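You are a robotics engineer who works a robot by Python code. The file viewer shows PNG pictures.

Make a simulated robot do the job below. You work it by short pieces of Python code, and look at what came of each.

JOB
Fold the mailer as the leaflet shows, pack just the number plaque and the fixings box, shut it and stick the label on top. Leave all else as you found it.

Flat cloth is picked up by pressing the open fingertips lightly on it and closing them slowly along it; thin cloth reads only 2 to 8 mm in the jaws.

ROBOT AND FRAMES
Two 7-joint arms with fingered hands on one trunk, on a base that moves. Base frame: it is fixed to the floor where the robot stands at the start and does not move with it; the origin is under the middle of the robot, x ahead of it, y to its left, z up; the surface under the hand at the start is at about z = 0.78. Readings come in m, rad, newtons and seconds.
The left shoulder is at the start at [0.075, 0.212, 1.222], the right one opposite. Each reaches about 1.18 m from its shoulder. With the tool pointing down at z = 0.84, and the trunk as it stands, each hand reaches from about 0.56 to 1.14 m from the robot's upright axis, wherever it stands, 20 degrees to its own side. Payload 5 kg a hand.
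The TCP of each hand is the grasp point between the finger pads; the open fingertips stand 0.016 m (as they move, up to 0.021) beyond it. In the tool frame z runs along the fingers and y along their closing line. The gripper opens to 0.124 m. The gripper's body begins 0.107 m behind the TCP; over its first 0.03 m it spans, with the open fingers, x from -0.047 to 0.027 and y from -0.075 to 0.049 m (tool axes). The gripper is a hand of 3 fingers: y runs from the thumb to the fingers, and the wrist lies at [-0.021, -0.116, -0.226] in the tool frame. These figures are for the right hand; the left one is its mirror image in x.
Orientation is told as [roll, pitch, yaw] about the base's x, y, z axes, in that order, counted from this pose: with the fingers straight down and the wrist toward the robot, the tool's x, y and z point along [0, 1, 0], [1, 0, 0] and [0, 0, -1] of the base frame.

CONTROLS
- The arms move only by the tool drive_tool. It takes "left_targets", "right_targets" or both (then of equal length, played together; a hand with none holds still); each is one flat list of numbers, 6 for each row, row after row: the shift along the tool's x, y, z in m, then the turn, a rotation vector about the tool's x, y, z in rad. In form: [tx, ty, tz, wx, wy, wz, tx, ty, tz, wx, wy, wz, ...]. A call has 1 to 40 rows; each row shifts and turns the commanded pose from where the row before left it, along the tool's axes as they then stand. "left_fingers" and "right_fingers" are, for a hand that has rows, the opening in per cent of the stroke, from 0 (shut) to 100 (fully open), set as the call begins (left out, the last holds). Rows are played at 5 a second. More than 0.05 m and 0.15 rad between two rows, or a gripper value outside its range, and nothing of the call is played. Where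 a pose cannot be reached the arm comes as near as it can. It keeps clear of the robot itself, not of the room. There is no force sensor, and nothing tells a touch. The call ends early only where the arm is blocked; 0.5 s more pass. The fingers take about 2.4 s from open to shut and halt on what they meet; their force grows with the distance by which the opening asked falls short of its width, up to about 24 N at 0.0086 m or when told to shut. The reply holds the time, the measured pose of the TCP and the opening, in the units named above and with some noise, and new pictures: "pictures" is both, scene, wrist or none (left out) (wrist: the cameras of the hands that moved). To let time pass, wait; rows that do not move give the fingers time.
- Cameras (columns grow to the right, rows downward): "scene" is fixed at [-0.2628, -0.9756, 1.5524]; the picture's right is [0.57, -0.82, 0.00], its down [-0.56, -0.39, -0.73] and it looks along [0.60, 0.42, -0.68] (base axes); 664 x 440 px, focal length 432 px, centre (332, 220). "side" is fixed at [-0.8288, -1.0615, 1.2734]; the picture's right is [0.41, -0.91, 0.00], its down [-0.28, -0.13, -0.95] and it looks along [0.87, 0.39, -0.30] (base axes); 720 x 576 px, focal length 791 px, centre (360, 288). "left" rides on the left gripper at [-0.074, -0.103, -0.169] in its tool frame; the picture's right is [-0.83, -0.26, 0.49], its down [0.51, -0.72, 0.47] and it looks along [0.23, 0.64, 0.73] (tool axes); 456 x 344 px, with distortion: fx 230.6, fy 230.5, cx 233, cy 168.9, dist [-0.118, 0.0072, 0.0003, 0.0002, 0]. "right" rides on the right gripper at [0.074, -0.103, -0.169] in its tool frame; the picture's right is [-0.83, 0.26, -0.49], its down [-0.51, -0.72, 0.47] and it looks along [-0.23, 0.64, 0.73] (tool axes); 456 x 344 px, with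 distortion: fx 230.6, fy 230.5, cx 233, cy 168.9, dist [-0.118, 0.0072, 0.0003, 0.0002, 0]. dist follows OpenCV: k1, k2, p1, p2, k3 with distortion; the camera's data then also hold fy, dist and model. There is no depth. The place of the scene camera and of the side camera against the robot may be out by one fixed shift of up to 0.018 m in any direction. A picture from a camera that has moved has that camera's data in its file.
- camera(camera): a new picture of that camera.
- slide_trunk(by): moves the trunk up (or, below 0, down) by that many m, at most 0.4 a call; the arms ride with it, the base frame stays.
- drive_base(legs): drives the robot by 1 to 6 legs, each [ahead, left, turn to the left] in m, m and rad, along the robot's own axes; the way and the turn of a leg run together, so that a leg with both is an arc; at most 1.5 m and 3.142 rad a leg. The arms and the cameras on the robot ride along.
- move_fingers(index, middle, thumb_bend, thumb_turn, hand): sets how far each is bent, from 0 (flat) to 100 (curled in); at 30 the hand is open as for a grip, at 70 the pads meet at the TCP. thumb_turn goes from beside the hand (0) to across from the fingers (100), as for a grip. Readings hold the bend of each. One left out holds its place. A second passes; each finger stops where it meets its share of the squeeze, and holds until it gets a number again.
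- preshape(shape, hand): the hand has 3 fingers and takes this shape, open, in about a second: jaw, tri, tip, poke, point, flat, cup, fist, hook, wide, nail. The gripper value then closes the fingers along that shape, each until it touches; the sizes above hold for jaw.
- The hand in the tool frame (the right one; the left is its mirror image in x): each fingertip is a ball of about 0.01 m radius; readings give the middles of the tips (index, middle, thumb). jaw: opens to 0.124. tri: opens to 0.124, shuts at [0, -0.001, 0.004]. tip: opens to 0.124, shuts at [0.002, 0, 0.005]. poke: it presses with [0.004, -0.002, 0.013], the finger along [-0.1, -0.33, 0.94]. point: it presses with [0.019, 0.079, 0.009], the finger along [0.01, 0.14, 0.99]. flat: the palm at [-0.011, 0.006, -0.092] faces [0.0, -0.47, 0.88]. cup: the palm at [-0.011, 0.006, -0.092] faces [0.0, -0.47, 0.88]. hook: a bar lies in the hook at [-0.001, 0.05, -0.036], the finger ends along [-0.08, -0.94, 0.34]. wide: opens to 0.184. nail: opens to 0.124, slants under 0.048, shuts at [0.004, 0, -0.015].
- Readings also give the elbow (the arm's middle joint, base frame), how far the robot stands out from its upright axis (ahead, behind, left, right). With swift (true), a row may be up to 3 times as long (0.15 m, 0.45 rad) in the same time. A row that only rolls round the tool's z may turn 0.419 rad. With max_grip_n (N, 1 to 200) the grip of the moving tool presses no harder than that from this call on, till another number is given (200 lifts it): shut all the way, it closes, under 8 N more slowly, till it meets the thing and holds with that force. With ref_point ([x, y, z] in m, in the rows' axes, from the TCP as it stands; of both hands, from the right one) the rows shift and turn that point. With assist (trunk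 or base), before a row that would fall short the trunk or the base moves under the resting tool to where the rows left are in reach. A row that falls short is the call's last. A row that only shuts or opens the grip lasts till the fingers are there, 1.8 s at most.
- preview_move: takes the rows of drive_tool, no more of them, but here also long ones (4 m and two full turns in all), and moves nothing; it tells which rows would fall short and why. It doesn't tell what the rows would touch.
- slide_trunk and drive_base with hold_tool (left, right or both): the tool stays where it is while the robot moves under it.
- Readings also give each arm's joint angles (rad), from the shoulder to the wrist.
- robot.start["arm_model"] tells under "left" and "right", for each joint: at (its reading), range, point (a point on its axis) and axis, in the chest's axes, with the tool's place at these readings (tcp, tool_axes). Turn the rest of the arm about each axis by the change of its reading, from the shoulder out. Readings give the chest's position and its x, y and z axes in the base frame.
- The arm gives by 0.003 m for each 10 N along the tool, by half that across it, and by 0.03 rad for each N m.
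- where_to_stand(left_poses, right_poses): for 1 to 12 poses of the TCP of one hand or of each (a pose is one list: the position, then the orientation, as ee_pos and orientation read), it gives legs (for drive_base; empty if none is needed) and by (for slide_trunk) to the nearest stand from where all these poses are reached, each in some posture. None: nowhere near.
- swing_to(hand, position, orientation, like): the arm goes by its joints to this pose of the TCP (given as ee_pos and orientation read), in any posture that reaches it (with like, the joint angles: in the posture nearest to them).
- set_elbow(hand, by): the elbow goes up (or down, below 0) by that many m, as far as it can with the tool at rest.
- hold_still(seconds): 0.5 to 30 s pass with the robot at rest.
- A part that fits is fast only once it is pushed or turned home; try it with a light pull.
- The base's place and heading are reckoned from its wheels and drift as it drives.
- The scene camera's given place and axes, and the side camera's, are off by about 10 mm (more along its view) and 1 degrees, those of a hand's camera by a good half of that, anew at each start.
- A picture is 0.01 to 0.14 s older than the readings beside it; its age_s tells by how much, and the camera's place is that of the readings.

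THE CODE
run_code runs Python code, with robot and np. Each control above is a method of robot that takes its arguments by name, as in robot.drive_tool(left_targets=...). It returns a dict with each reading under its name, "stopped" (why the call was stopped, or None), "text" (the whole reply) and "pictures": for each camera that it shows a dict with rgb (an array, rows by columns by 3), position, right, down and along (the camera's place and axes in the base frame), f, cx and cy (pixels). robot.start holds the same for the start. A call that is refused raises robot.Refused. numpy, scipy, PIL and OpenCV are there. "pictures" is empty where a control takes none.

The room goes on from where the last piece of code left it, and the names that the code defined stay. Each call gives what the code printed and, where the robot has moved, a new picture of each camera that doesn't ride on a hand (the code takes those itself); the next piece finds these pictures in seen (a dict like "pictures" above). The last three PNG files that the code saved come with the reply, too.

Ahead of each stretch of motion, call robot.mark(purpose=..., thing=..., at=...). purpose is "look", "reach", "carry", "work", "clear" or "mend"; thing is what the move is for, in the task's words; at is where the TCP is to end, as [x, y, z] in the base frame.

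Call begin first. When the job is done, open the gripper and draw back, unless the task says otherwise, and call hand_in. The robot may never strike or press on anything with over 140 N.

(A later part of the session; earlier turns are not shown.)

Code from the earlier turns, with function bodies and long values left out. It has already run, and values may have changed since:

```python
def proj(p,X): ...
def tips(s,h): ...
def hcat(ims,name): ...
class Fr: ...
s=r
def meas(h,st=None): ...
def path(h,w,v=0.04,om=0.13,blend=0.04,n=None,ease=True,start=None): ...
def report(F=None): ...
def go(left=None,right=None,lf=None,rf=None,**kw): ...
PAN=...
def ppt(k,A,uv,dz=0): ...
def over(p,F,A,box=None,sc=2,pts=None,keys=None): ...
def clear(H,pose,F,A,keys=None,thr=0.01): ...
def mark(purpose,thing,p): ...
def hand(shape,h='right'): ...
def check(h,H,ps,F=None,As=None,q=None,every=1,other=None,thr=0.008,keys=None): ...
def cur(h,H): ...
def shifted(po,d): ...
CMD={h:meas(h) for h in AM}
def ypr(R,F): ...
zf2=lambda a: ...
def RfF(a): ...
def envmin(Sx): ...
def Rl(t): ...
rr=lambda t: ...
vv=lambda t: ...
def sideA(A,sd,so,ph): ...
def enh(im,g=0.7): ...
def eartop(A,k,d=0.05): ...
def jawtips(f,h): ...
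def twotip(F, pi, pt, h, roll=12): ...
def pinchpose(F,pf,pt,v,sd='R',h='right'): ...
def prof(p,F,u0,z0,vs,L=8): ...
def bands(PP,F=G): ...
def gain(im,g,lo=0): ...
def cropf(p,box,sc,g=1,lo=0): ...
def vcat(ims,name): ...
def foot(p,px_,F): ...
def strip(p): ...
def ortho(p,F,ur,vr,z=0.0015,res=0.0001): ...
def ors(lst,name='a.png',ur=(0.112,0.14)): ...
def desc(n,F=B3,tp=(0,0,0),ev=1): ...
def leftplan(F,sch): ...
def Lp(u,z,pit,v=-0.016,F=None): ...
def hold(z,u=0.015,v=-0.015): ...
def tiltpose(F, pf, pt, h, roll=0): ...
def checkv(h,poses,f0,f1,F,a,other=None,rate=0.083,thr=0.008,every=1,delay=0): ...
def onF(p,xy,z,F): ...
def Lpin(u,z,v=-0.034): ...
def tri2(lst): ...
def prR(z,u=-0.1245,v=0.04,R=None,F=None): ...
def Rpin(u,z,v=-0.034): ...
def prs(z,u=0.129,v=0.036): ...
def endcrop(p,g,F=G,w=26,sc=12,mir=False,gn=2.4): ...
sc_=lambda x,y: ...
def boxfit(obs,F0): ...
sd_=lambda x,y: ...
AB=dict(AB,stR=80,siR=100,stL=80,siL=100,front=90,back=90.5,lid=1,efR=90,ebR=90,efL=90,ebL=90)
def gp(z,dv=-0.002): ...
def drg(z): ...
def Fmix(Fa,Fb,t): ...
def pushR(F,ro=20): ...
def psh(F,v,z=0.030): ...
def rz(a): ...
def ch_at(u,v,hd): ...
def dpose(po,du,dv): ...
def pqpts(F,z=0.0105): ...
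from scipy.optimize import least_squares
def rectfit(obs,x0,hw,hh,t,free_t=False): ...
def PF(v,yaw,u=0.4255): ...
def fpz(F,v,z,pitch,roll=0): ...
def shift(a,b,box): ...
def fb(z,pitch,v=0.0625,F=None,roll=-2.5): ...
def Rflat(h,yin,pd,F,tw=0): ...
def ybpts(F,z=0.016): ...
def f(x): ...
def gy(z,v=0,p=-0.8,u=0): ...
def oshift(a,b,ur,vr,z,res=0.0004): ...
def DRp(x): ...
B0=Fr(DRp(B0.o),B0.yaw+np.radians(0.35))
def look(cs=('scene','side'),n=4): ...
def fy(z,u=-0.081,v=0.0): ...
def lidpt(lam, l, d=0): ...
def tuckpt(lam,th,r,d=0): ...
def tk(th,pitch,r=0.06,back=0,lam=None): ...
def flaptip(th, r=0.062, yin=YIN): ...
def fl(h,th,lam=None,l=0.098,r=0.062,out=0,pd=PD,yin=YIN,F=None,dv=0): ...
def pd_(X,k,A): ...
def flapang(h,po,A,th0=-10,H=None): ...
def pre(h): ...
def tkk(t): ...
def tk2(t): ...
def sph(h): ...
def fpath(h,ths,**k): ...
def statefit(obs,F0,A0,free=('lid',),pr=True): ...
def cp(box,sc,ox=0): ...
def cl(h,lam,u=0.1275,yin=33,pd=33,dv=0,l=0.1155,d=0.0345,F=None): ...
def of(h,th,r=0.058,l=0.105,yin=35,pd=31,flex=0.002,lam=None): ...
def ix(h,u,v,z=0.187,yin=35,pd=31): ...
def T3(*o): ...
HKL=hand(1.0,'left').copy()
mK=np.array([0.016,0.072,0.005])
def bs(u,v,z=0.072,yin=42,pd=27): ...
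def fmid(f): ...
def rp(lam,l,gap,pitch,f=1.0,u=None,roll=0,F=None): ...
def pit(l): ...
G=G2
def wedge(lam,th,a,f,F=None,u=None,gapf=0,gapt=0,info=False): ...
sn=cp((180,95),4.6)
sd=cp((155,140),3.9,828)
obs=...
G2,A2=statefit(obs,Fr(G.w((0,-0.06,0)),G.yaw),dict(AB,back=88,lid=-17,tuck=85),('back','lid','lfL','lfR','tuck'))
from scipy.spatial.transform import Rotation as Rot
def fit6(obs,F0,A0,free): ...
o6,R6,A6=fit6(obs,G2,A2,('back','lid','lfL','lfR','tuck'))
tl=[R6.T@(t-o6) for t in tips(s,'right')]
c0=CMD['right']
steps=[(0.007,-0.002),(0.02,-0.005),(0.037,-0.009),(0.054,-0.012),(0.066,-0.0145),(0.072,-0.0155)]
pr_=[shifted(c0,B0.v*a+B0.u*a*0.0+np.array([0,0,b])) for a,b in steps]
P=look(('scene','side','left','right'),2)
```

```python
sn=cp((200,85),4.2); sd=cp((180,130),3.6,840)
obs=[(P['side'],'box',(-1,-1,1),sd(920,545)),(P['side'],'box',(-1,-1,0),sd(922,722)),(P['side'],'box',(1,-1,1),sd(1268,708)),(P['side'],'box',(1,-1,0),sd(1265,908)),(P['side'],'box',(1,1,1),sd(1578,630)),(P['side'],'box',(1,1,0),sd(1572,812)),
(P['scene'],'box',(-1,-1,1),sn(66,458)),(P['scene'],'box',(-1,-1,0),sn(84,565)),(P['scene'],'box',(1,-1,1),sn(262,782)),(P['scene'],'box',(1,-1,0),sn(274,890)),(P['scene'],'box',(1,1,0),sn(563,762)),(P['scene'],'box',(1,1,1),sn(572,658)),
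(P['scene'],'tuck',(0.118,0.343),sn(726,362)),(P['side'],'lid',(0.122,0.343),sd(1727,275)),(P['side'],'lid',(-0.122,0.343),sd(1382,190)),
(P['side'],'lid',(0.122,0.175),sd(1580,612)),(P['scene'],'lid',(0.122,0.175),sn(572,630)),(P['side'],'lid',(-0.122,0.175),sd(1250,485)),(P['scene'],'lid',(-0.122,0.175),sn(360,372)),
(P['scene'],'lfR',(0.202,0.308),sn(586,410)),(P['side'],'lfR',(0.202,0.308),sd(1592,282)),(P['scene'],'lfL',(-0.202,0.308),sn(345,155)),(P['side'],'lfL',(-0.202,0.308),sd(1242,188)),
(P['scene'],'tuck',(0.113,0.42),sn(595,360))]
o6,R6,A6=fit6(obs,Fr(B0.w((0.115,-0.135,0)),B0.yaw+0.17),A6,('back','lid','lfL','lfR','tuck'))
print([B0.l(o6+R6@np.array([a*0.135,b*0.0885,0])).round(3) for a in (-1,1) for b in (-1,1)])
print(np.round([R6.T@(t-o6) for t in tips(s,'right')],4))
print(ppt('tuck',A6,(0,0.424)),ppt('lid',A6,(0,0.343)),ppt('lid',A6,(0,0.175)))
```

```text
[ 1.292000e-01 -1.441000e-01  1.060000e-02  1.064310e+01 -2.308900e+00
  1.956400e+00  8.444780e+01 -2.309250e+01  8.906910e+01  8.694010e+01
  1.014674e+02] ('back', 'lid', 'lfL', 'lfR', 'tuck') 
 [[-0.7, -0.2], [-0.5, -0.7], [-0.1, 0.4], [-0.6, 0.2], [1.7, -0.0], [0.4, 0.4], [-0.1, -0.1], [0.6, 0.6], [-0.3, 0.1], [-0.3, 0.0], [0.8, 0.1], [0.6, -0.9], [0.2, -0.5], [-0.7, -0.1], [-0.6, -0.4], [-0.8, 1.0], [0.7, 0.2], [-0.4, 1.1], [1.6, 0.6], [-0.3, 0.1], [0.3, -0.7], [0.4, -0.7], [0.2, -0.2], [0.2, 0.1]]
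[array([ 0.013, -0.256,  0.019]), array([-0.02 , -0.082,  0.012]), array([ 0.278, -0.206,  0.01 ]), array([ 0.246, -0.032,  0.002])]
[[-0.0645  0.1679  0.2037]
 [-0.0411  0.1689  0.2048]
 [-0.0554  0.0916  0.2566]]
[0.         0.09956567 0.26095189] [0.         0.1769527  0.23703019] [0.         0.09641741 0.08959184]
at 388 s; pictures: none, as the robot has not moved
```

```python
def lidT(o,R,A):
    p0=ppt('lid',A,(0,0.175)); ex=(ppt('lid',A,(0.1,0.175))-p0)/0.1; ey=(ppt('lid',A,(0,0.275))-p0)/0.1
    return o+R@p0, R@np.c_[ex,ey,np.cross(ex,ey)]
pL,RL=lidT(o6,R6,A6); m=meas('right')
rel=(RL.T@(m[0]-pL),RL.T@m[1])
x0=np.array([0.1292,-0.1441,0.0106,10.64,-2.31,1.96,84.4,-23.1])
x1=np.array([0.127,-0.076,0.0,1.0,0,0,85.5,-5.0])
def hp(t):
    w=np.array([t,t,min(1,t*2.2),t,min(1,t*2.2),min(1,t*2.2),t,t]); x=x0+(x1-x0)*w
    R=B0.M@Rot.from_euler('ZXY',x[3:6],degrees=True).as_matrix()
    p,Rr=lidT(B0.w(x[:3]),R,dict(A6,back=x[6],lid=x[7]))
    return (p+Rr@rel[0],Rr@rel[1])
pr_=[hp(t) for t in (0.08,0.22,0.38,0.54,0.7,0.85,0.96,1.0)]
for p in pr_: print(B0.l(p[0]).round(4),ypr(p[1],B0))
check('right',hand(0.6,'right'),pr_,None,None,other=cur('left',HKL),thr=0.02,every=2)
print(B0.l(CMD['left'][0]+CMD['left'][1]@mK))
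```

```text
[ 0.0596 -0.0211  0.2476] [ 11.7 -34.3  -0.8]
[ 0.0611 -0.0206  0.2465] [  9.8 -30.9  -1.7]
[ 0.0622 -0.0201  0.2445] [  7.8 -27.   -2.5]
[ 0.0641 -0.0177  0.2434] [  6.1 -23.6  -2.9]
[ 0.0668 -0.0136  0.2431] [  4.6 -20.5  -3. ]
[ 0.0689 -0.0098  0.2425] [  3.1 -17.6  -3. ]
[ 0.0702 -0.007   0.2419] [  2.  -15.5  -3. ]
[ 0.0707 -0.006   0.2416] [  1.6 -14.8  -3.1]
0  m0.53 q [ 2.1  0.1 -1.9  0.8  1.9 -1.4  0.5] el [ 0.35 -0.33  0.55] {}
2  m0.60 q [ 2.2  0.2 -2.   1.   1.8 -1.3  0.7] el [ 0.38 -0.33  0.57] {}
4  m0.57 q [ 2.2  0.2 -2.   1.1  1.7 -1.2  0.9] el [ 0.4  -0.34  0.58] {}
6  m0.54 q [ 2.2  0.3 -2.   1.2  1.6 -1.1  1. ] el [ 0.41 -0.34  0.59] {}
7  m0.53 q [ 2.2  0.3 -2.   1.2  1.6 -1.1  1. ] el [ 0.41 -0.34  0.59] {}
[0.0449343  0.02461662 0.078     ]
at 388 s; pictures: none, as the robot has not moved
```

```python
pl=path('left',[shifted(CMD['left'],B0.v*0.02)],n=len(pr_))
mark('mend','mailer',pr_[-1][0])
r=go(left=pl,right=pr_)
report(B0)
P=look(('scene','side','left','right'),2)
hcat([cropf(P['scene'],(215,85,400,300),4.4,1.5),cropf(P['side'],(210,135,450,390),3.7,1.8)],'b.png')
hcat([cropf(P['left'],(0,0,456,344),2,1.5),cropf(P['right'],(0,0,456,344),2,1.5)],'c.png')
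```

```text
left tcp [ 0.0415 -0.0154  0.118 ] err [-0.3  1.1 -1.5] rot [-0.     0.002  0.004] w 0.061 elbow [-0.18 -0.54  0.17] q [1.133, 0.213, -0.276, 1.066, 1.339, -1.192, 0.531]
   tips [[0.0529, 0.0489, 0.1009], [0.0447, 0.0451, 0.0766], [0.0048, 0.0737, 0.1539]] [32.0, 30.0, 34.0, 18.0]
right tcp [ 0.0705 -0.0066  0.2402] err [-0.2 -0.6 -1.4] rot [-0.001 -0.004  0.   ] w 0.0719 elbow [ 0.41 -0.34  0.6 ] q [2.239, 0.248, -2.063, 1.187, 1.6, -1.107, 1.03]
   tips [[0.0594, 0.0442, 0.2216], [0.0838, 0.0472, 0.2218], [0.0731, -0.0417, 0.2461]] [41.0, 40.0, 54.0, 100.0]
at 390 s; pictures: scene, side, b.png, c.png
```

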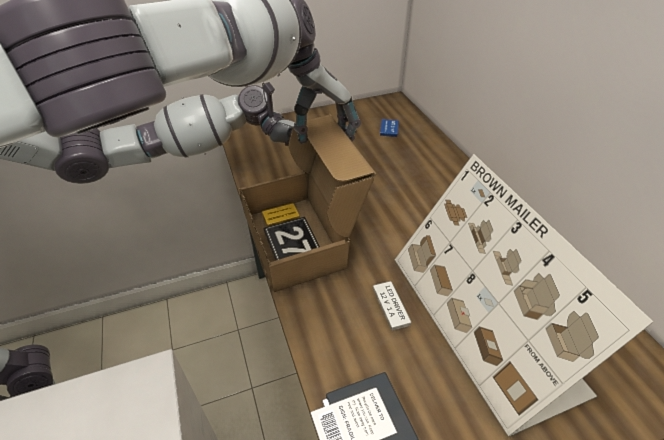

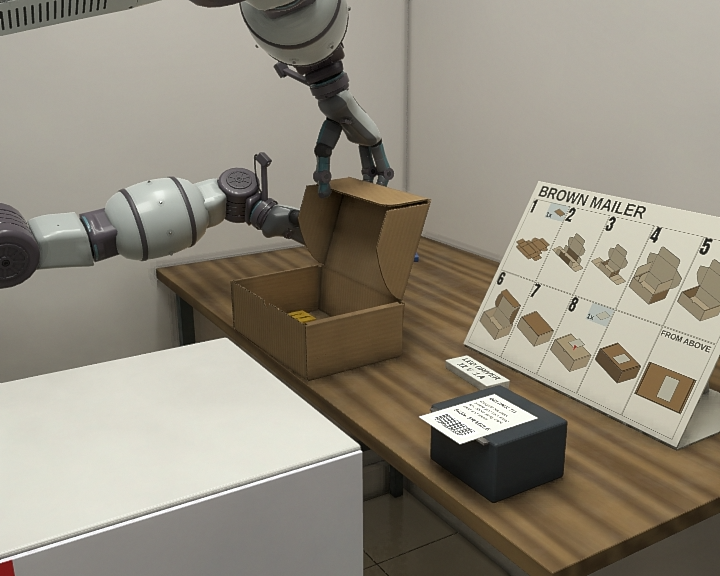

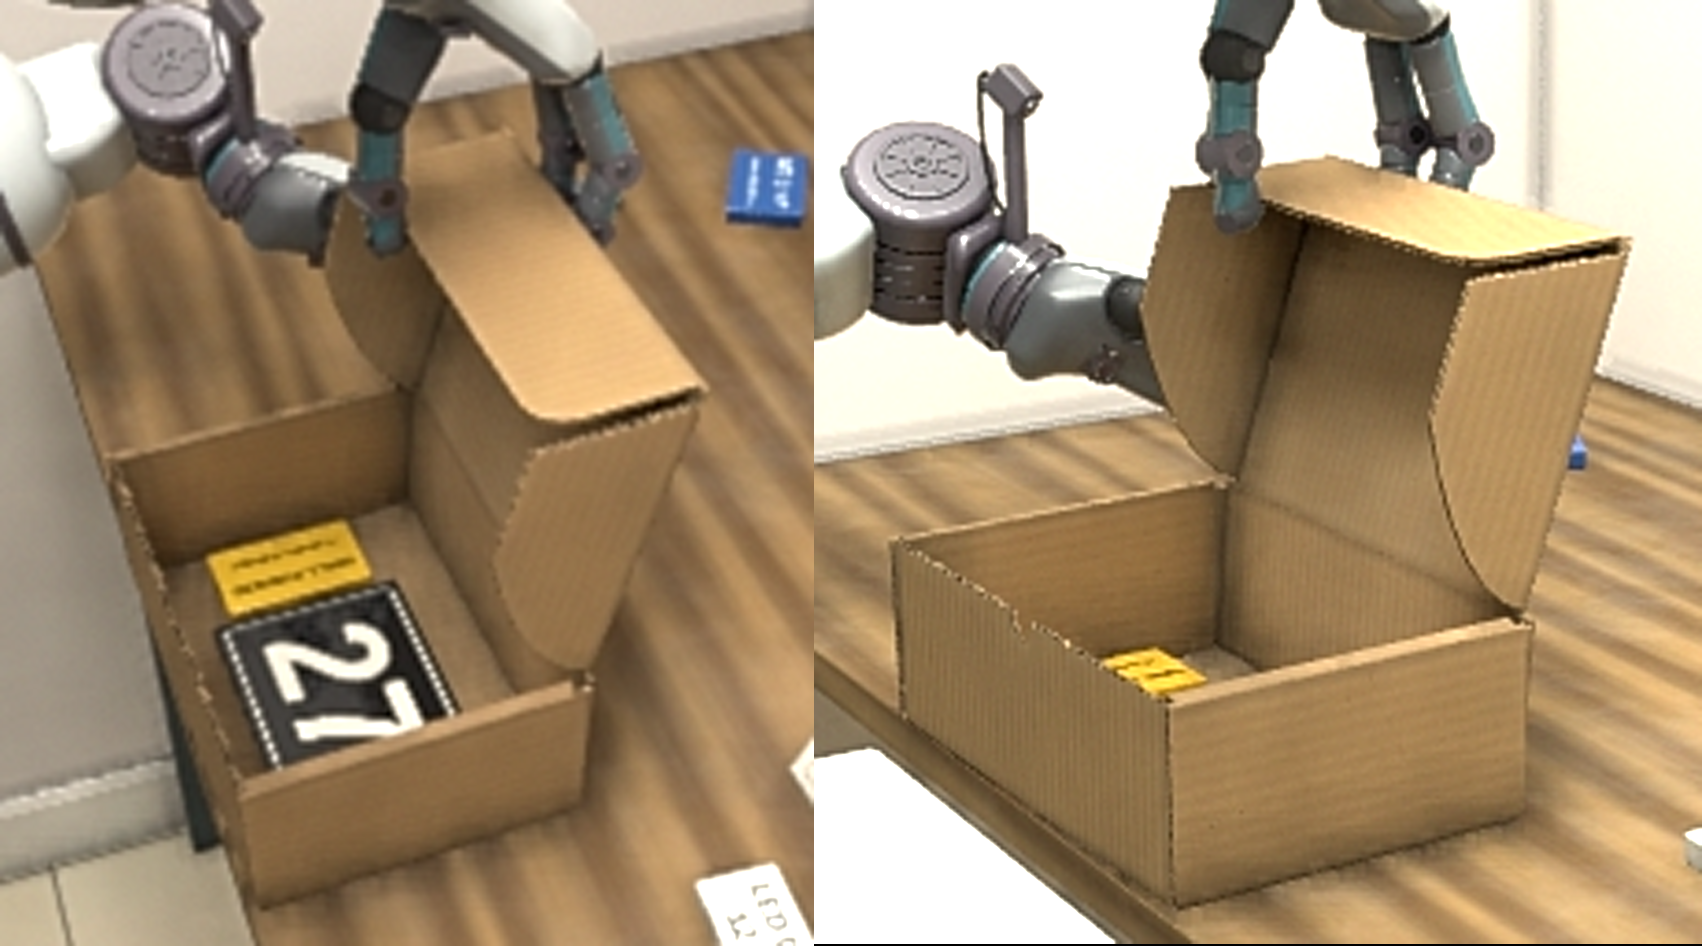

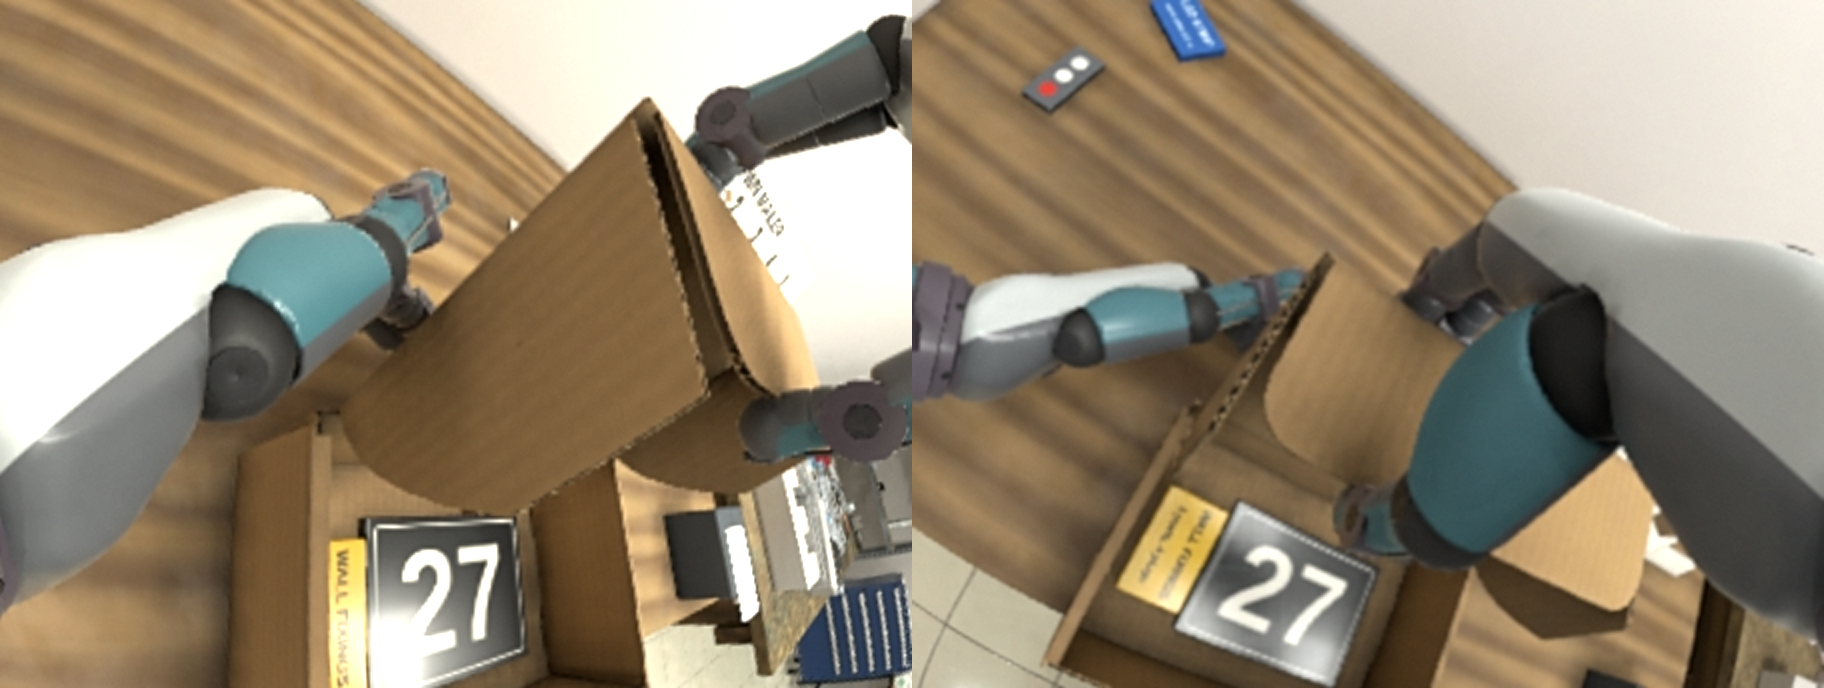

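```python
import inspect
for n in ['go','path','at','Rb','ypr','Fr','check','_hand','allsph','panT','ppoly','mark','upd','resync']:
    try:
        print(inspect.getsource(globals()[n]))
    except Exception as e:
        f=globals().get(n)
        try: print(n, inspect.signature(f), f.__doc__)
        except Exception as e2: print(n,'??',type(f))
print(PAN); print(AB); print(B0.l(G.o), np.degrees(G.yaw-B0.yaw))
```

```text
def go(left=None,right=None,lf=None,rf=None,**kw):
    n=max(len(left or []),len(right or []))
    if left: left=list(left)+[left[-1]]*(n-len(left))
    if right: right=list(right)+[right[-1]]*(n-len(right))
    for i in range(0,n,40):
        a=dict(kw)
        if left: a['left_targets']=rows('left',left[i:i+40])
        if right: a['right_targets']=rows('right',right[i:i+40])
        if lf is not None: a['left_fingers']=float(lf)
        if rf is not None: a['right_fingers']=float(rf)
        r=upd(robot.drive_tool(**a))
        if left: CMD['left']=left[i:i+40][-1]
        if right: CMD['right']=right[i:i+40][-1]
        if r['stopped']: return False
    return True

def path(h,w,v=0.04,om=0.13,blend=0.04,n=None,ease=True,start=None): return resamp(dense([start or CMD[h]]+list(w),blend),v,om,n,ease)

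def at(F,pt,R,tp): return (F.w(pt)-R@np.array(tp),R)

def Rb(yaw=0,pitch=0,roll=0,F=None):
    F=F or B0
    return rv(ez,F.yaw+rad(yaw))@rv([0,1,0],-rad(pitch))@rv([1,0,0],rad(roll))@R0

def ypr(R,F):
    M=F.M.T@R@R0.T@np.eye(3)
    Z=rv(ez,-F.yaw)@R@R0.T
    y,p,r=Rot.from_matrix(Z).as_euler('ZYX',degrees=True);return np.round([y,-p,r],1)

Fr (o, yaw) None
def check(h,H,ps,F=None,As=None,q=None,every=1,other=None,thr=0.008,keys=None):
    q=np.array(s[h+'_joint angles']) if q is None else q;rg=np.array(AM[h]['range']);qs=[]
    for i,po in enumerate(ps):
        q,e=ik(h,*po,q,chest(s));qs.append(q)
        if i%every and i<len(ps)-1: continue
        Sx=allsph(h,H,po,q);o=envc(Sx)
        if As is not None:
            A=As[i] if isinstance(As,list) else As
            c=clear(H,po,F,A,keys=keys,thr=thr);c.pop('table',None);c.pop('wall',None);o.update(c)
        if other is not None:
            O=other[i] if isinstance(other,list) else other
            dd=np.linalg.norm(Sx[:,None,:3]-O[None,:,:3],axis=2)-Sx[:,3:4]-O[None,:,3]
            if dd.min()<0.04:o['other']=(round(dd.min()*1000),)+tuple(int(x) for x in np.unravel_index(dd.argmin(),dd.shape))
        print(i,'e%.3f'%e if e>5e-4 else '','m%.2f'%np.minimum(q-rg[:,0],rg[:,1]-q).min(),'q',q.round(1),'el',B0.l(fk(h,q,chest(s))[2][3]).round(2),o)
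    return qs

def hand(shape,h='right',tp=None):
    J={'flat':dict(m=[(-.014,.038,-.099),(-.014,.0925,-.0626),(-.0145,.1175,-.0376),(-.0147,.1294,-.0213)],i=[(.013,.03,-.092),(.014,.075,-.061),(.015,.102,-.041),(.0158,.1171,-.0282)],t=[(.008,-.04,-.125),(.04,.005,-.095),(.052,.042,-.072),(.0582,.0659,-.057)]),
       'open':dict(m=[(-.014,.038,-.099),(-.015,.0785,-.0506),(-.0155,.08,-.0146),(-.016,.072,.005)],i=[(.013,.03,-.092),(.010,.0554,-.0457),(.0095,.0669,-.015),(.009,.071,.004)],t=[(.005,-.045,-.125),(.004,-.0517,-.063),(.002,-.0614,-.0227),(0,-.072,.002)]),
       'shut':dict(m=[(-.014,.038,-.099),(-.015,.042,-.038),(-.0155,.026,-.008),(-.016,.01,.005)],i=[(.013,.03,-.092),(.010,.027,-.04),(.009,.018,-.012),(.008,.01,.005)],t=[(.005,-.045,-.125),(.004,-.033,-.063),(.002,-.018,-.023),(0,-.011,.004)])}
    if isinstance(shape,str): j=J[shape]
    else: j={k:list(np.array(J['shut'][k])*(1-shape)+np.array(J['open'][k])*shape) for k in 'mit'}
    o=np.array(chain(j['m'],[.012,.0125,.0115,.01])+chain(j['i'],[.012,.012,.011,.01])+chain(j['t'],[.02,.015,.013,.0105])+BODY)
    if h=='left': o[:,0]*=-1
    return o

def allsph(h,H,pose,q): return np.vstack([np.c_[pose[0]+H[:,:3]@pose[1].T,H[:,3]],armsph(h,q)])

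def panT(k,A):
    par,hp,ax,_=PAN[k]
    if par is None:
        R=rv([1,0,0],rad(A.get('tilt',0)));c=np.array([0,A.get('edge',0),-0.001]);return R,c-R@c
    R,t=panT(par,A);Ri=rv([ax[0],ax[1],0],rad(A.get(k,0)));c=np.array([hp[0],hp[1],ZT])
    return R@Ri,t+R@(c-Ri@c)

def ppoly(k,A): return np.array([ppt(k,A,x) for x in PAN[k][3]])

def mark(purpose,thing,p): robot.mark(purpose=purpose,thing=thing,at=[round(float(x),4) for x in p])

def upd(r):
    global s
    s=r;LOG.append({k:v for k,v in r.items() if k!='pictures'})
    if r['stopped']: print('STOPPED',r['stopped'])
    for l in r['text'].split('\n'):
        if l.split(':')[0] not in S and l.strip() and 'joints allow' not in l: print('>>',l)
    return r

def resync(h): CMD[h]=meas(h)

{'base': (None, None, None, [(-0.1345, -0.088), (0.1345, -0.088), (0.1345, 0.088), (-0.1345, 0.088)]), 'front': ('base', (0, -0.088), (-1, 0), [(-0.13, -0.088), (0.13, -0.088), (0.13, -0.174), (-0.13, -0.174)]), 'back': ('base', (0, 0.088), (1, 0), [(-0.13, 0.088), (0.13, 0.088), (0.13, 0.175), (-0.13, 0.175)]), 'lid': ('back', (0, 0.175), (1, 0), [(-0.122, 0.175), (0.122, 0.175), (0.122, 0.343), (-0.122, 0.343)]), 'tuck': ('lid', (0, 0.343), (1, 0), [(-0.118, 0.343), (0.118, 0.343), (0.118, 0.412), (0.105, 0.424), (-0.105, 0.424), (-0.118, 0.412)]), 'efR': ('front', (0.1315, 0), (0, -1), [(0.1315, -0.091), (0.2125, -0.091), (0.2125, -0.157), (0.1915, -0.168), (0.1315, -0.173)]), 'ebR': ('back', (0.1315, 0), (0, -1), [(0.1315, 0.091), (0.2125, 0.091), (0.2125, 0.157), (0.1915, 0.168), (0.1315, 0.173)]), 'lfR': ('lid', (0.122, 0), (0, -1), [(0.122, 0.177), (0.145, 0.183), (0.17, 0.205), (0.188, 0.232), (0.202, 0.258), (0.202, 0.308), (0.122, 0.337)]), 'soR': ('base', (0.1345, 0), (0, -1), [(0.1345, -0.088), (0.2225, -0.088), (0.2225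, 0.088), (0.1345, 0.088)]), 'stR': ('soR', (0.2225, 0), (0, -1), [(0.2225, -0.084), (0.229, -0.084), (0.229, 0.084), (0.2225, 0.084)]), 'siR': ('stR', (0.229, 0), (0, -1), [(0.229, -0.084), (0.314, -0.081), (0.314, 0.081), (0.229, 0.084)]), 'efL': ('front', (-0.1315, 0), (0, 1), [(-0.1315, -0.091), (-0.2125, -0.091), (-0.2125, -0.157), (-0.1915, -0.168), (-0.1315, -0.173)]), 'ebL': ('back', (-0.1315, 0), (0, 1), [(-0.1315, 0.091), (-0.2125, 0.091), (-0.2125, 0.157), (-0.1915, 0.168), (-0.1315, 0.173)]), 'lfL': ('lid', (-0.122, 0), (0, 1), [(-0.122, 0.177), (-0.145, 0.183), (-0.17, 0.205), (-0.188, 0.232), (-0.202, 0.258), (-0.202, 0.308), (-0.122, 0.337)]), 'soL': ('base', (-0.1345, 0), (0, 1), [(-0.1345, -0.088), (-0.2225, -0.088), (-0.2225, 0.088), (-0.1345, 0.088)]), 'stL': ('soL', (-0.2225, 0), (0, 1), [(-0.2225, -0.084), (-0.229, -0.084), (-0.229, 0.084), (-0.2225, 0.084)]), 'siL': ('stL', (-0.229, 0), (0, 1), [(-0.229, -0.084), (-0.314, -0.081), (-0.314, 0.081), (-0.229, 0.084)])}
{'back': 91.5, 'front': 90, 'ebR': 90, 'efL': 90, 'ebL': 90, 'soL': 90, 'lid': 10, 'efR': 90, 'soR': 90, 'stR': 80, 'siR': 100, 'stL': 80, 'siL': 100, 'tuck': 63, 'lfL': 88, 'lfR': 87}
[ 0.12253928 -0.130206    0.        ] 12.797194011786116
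at 390 s; pictures: none, as the robot has not moved
```

```python
P=look(('scene','side','left','right'),4)
report()
hcat([cropf(P['scene'],(215,85,400,300),4.4,1.2),cropf(P['side'],(210,135,440,400),3.7,1.2)]).save('a.png')
hcat([cropf(P['left'],(0,0,456,344),2,1.2),cropf(P['right'],(0,0,456,344),2,1.2)]).save('b.png')
```

```text
left tcp [ 0.0415 -0.0154  0.118 ] err [-0.3  1.1 -1.5] rot [-0.     0.002  0.004] w 0.061 elbow [-0.18 -0.54  0.17] q [1.133, 0.213, -0.276, 1.066, 1.339, -1.192, 0.531]
   tips [[0.0529, 0.0489, 0.1009], [0.0447, 0.0451, 0.0766], [0.0048, 0.0737, 0.1539]] [32.0, 30.0, 34.0, 18.0]
right tcp [ 0.0705 -0.0066  0.2402] err [-0.2 -0.6 -1.4] rot [-0.001 -0.004  0.   ] w 0.0719 elbow [ 0.41 -0.34  0.6 ] q [2.239, 0.248, -2.063, 1.187, 1.6, -1.107, 1.03]
   tips [[0.0594, 0.0442, 0.2216], [0.0838, 0.0472, 0.2218], [0.0731, -0.0417, 0.2461]] [41.0, 40.0, 54.0, 100.0]
Traceback (most recent call last):
  File "code286", line 4, in <module>
    hcat([cropf(P['scene'],(215,85,400,300),4.4,1.2),cropf(P['side'],(210,135,440,400),3.7,1.2)]).save('a.png')
    ~~~~^^^^^^^^^^^^^^^^^^^^^^^^^^^^^^^^^^^^^^^^^^^^^^^^^^^^^^^^^^^^^^^^^^^^^^^^^^^^^^^^^^^^^^^^^
TypeError: hcat() missing 1 required positional argument: 'name'
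at 390 s; pictures: none, as the robot has not moved
```

```python
hcat([cropf(P['scene'],(215,85,400,300),4.4,1.2),cropf(P['side'],(210,135,440,400),3.7,1.2)],'a.png')
hcat([cropf(P['left'],(0,0,456,344),2,1.2),cropf(P['right'],(0,0,456,344),2,1.2)],'b.png')
```

```text
at 390 s; pictures: a.png, b.png
```

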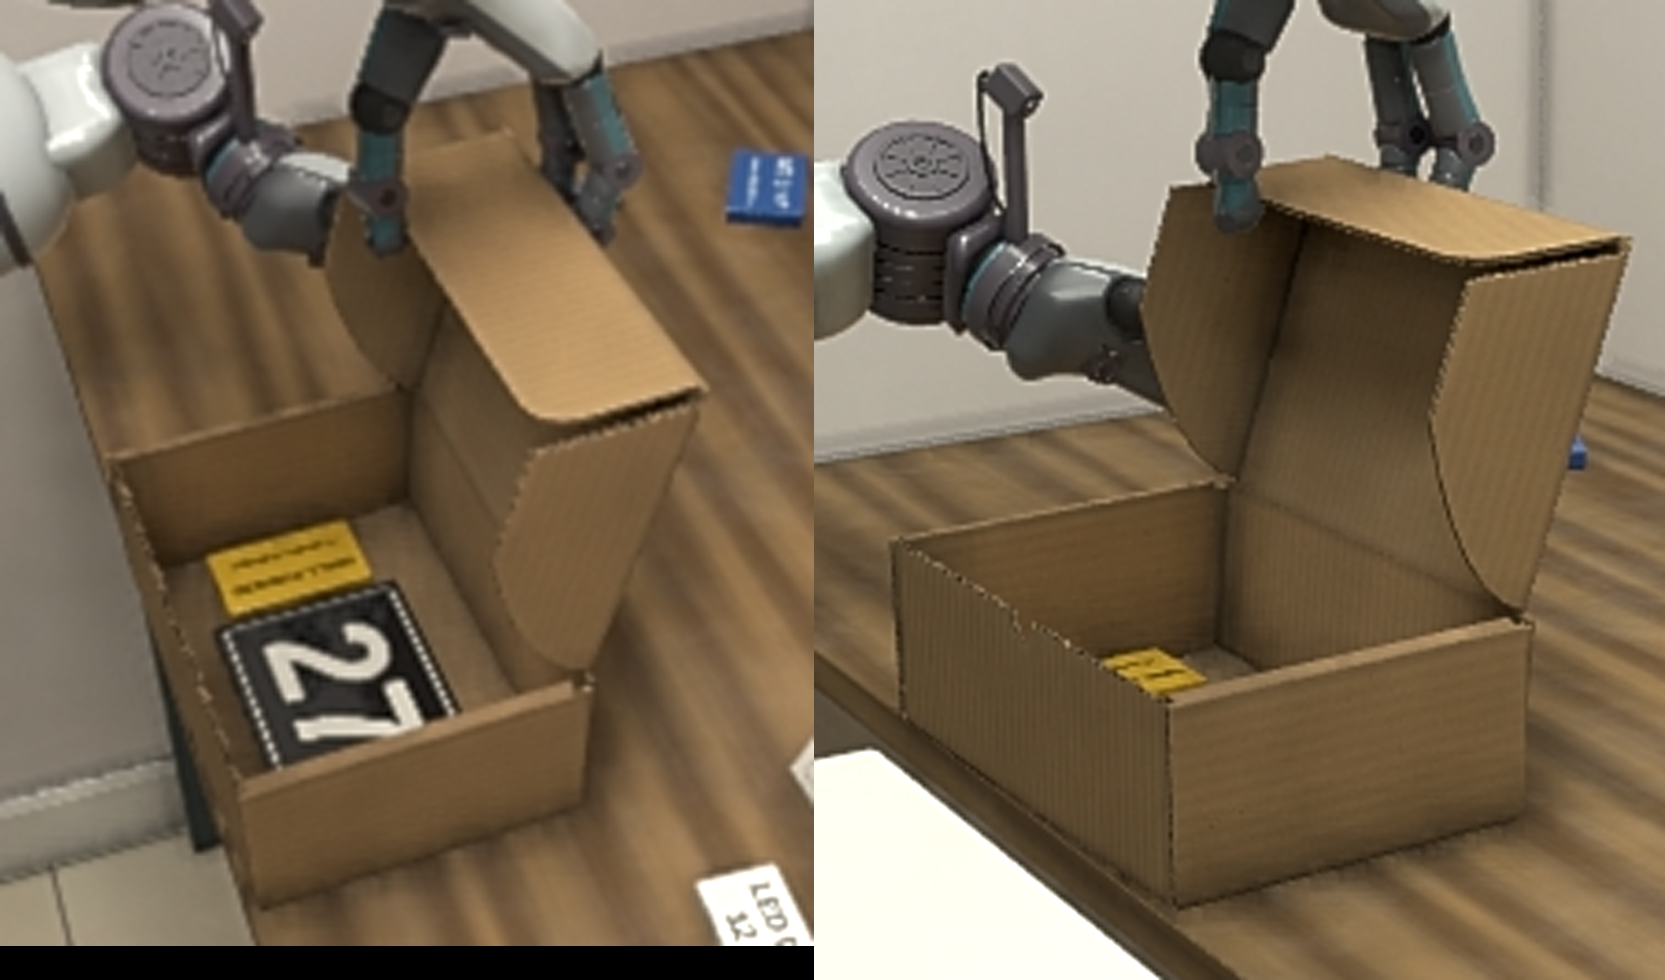

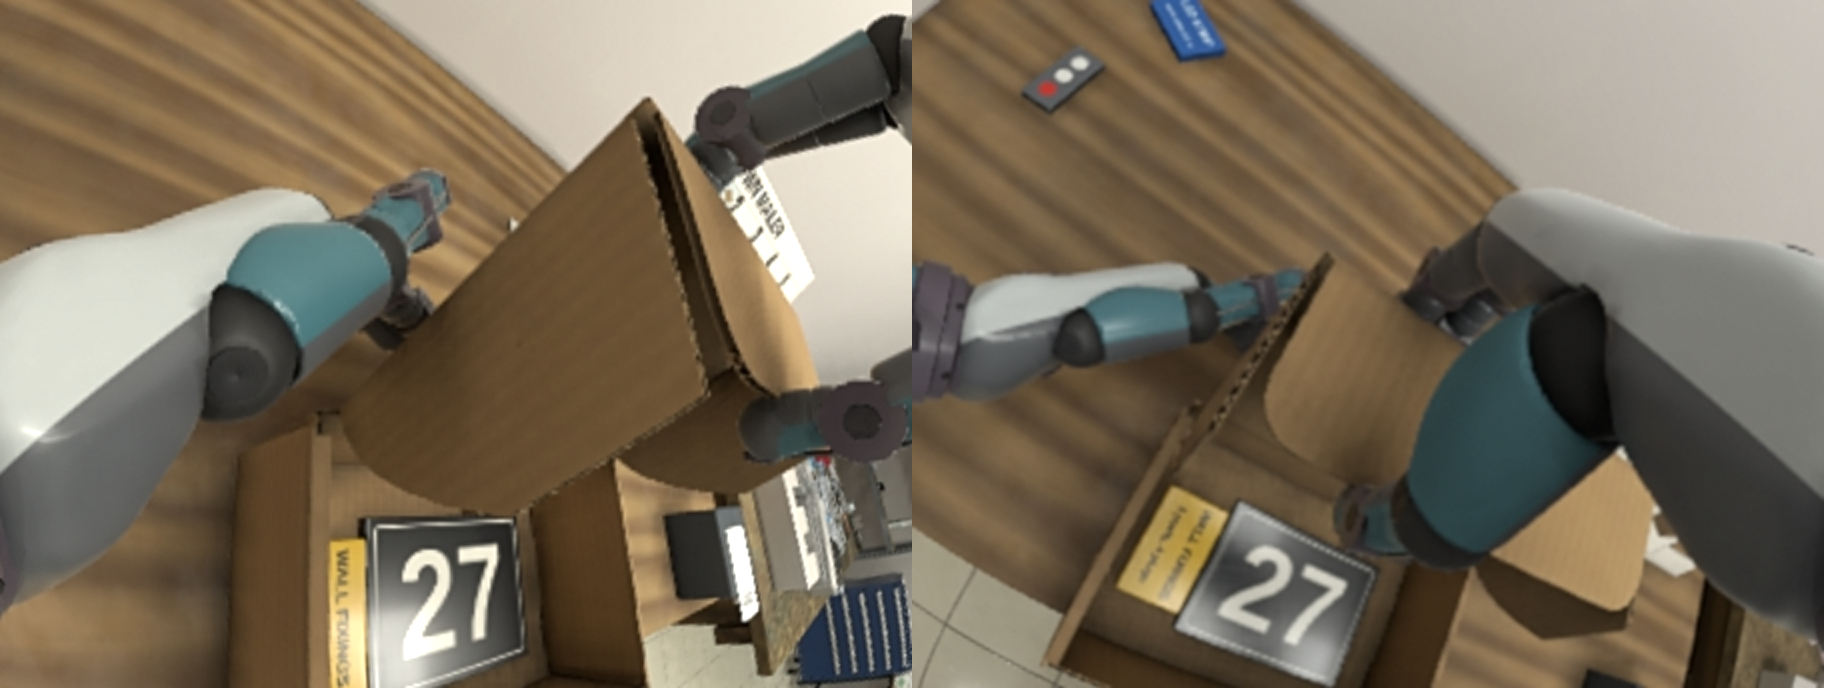

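```python
cs=cp((215,85),4.4); cd=cp((210,135),3.7,814)
sc_,sd_=P['scene'],P['side']
obs=[(sd_,'box',(-1,-1,1),cd(890,541)),(sd_,'box',(-1,-1,0),cd(903,713)),(sd_,'box',(1,-1,1),cd(1172,706)),(sd_,'box',(1,-1,0),cd(1176,905)),(sd_,'box',(1,1,1),cd(1531,624)),(sd_,'box',(1,1,0),cd(1524,817)),
(sd_,'tuck',(0.118,0.343),cd(1631,238)),(sd_,'tuck',(-0.118,0.343),cd(1326,156)),(sd_,'tuck',(0.105,0.424),cd(1440,252)),(sd_,'lfR',(0.202,0.308),cd(1466,281)),(sd_,'lfL',(-0.202,0.308),cd(1172,187)),
(sc_,'box',(-1,-1,1),cs(108,458)),(sc_,'box',(1,-1,1),cs(245,797)),(sc_,'box',(1,-1,0),cs(260,908)),(sc_,'box',(1,1,0),cs(580,802)),(sc_,'box',(1,1,1),cs(593,682)),(sc_,'tuck',(0.118,0.343),cs(708,388)),(sc_,'tuck',(-0.118,0.343),cs(506,130)),(sc_,'lfR',(0.202,0.308),cs(538,450))]
A0=dict(AB); A0.update(lid=-10,back=87,tuck=105)
G,A1=statefit(obs,Fr(B0.w((0.128,-0.097,0)),B0.yaw+0.05),A0,('lid','back','tuck','lfR','lfL'))
hcat([over(sc_,G,A1,(215,85,400,300),4.4),over(sd_,G,A1,(210,135,440,400),3.7)],'a.png')
hcat([over(P['left'],G,A1,None,2),over(P['right'],G,A1,None,2)],'b.png')
report(G)
```

```text
[ 1.236000e-01 -9.680000e-02  2.213700e+00 -1.450680e+01  8.529020e+01
  1.070945e+02  8.717930e+01  8.866300e+01] ('lid', 'back', 'tuck', 'lfR', 'lfL') 
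 [[0.3, 1.4], [-0.5, 1.6], [-0.1, 0.7], [0.4, 1.0], [-1.4, 1.2], [0.0, -0.3], [-2.7, 1.1], [0.7, 2.8], [3.0, 0.0], [0.5, 1.1], [-0.3, 2.6], [0.6, -0.7], [0.3, -1.4], [1.1, -0.9], [1.3, -0.5], [-1.0, 0.8], [-0.9, -2.1], [0.5, 0.5], [-0.8, -0.4]]
left tcp [-0.0789  0.0845  0.118 ] err [-0.3  1.1 -1.5] rot [-0.     0.002  0.004] w 0.061 elbow [-0.18 -0.54  0.17] q [1.133, 0.213, -0.276, 1.066, 1.339, -1.192, 0.531]
   tips [[-0.065, 0.1483, 0.1009], [-0.0733, 0.1448, 0.0766], [-0.1121, 0.175, 0.1539]] [32.0, 30.0, 34.0, 18.0]
right tcp [-0.0496  0.0922  0.2402] err [-0.2 -0.6 -1.4] rot [-0.002 -0.004  0.   ] w 0.0719 elbow [ 0.41 -0.34  0.6 ] q [2.239, 0.248, -2.063, 1.187, 1.6, -1.107, 1.03]
   tips [[-0.0587, 0.1434, 0.2216], [-0.0342, 0.1454, 0.2218], [-0.0483, 0.057, 0.2461]] [41.0, 40.0, 54.0, 100.0]
at 390 s; pictures: a.png, b.png
```

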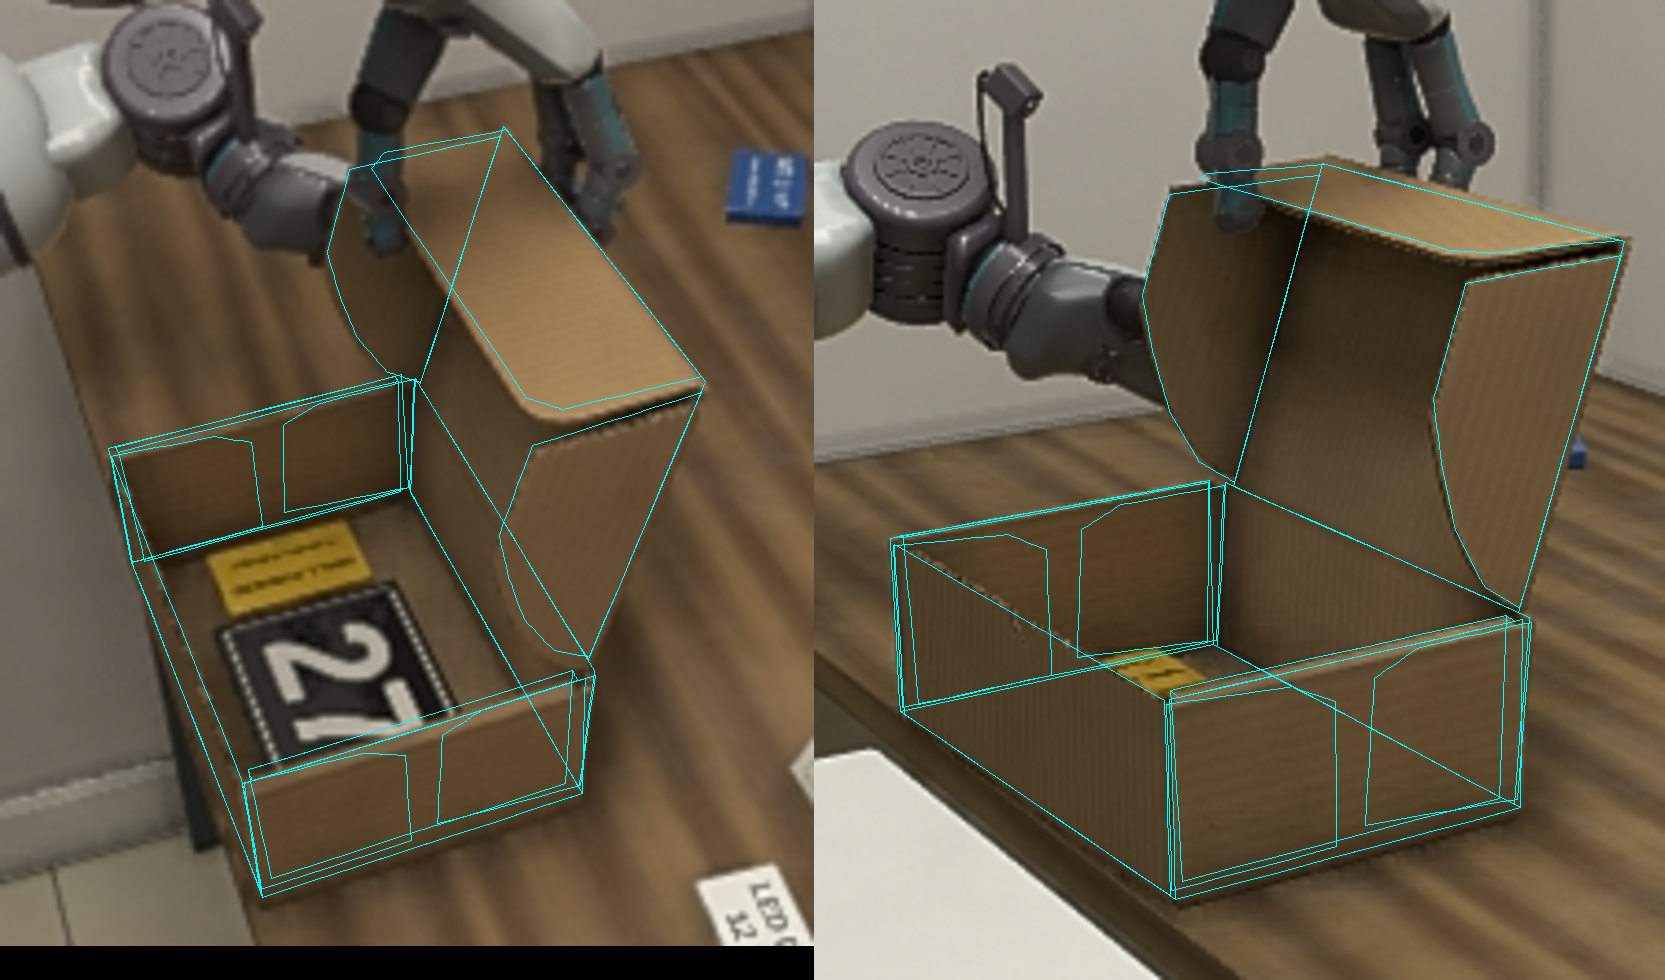

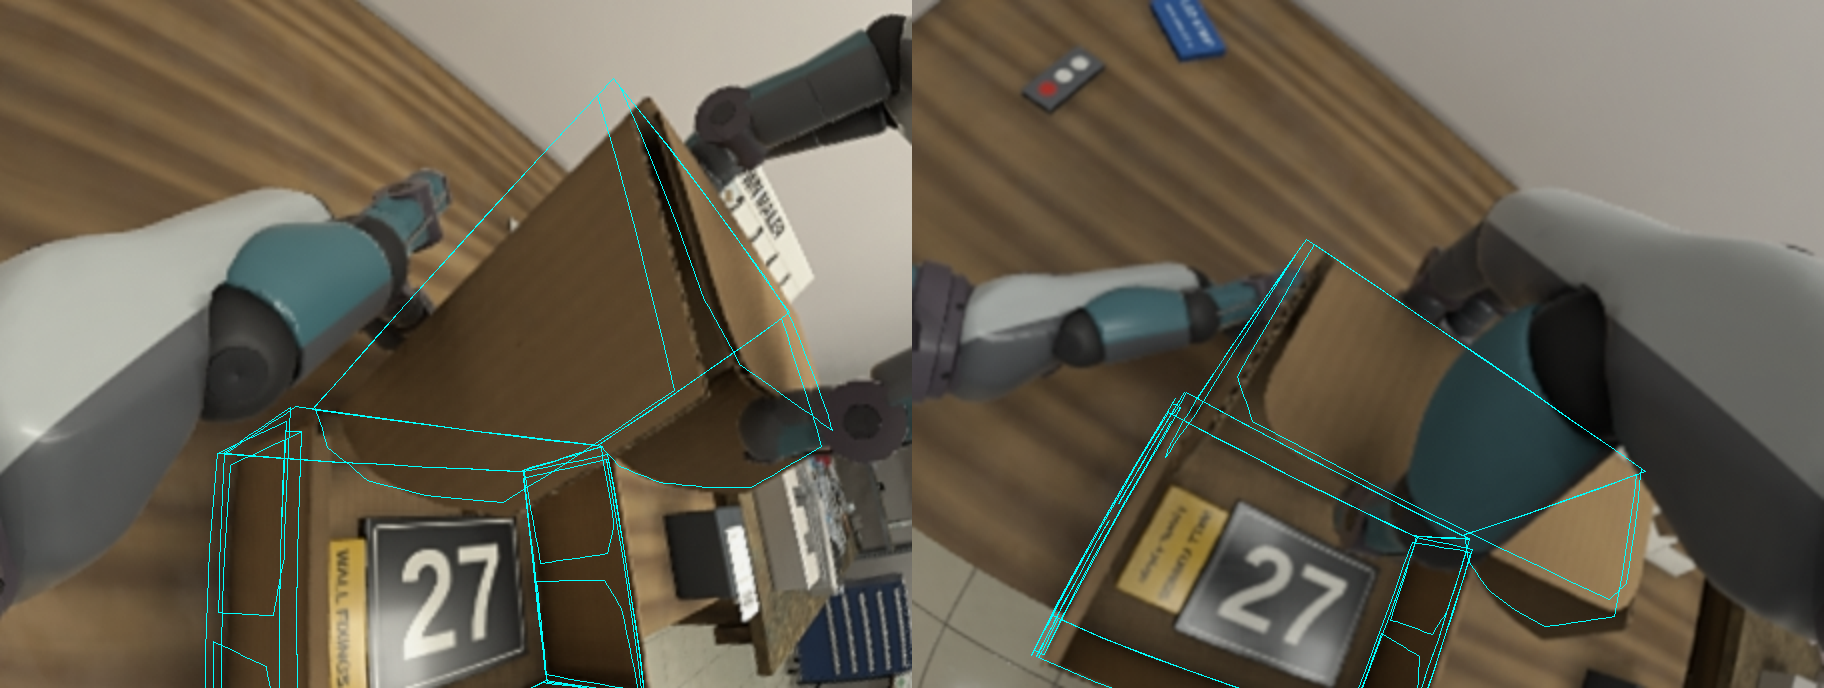

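```python
cl=cp((0,0),2); cr=cp((0,0),2,912)
L_,R_=P['left'],P['right']
obs2=[(L_,'tuck',(-0.118,0.343),cl(648,100)),(L_,'lfL',(-0.202,0.308),cl(710,395)),(L_,'box',(-1,1,1),cl(318,412)),
(R_,'tuck',(-0.118,0.343),cr(1330,255)),(R_,'box',(-1,-1,1),cr(1045,663)),(R_,'box',(-1,1,1),cr(1192,404)),(R_,'tuck',(0.118,0.343),cr(1655,482))]
G2,A2=statefit(obs2,G,A1,('lid',))
G3,A3=statefit(obs2+obs,G,A1,('lid','back','tuck'))
hcat([over(P['left'],G2,A2,None,2),over(P['right'],G2,A2,None,2)],'b.png')
report(G2)
print(clear(hand(0.55),meas('right'),G2,A2,thr=0.02))
```

```text
[  0.1334  -0.0951   1.4138 -13.6546] ('lid',) 
 [[-2.7, 4.4], [-9.9, 0.1], [-5.2, 3.1], [4.3, 1.8], [1.4, -3.3], [0.4, -0.7], [-0.6, -0.4]]
[ 1.288000e-01 -9.630000e-02  1.236300e+00 -1.402600e+01  8.557880e+01
  1.057988e+02] ('lid', 'back', 'tuck') 
 [[-5.5, 1.4], [-12.8, 0.7], [-9.9, 3.2], [0.0, -0.0], [-2.6, -4.5], [-2.7, -1.8], [-2.6, -0.5], [2.5, 1.6], [1.7, 1.9], [-0.1, 1.7], [0.4, 2.2], [0.0, 2.5], [1.4, 1.3], [-1.8, 1.8], [2.8, 3.0], [3.1, 0.0], [0.5, 2.4], [1.4, 3.3], [2.0, -0.1], [-0.1, 0.1], [0.8, 0.6], [1.7, 1.8], [-0.6, 3.1], [-1.1, 0.3], [1.6, 1.8], [-1.6, 2.2]]
left tcp [-0.0899  0.0819  0.118 ] err [-0.3  1.1 -1.5] rot [-0.     0.002  0.004] w 0.061 elbow [-0.18 -0.54  0.17] q [1.133, 0.213, -0.276, 1.066, 1.339, -1.192, 0.531]
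   tips [[-0.0769, 0.1459, 0.1009], [-0.0851, 0.1423, 0.0766], [-0.1243, 0.1719, 0.1539]] [32.0, 30.0, 34.0, 18.0]
right tcp [-0.0607  0.09    0.2402] err [-0.2 -0.6 -1.4] rot [-0.002 -0.004  0.   ] w 0.0719 elbow [ 0.41 -0.34  0.6 ] q [2.239, 0.248, -2.063, 1.187, 1.6, -1.107, 1.03]
   tips [[-0.0705, 0.141, 0.2216], [-0.046, 0.1434, 0.2218], [-0.0589, 0.0549, 0.2461]] [41.0, 40.0, 54.0, 100.0]
{'lid': (-11, 6, 'out'), 'tuck': (-11, 15, 'out')}
at 390 s; pictures: b.png
```

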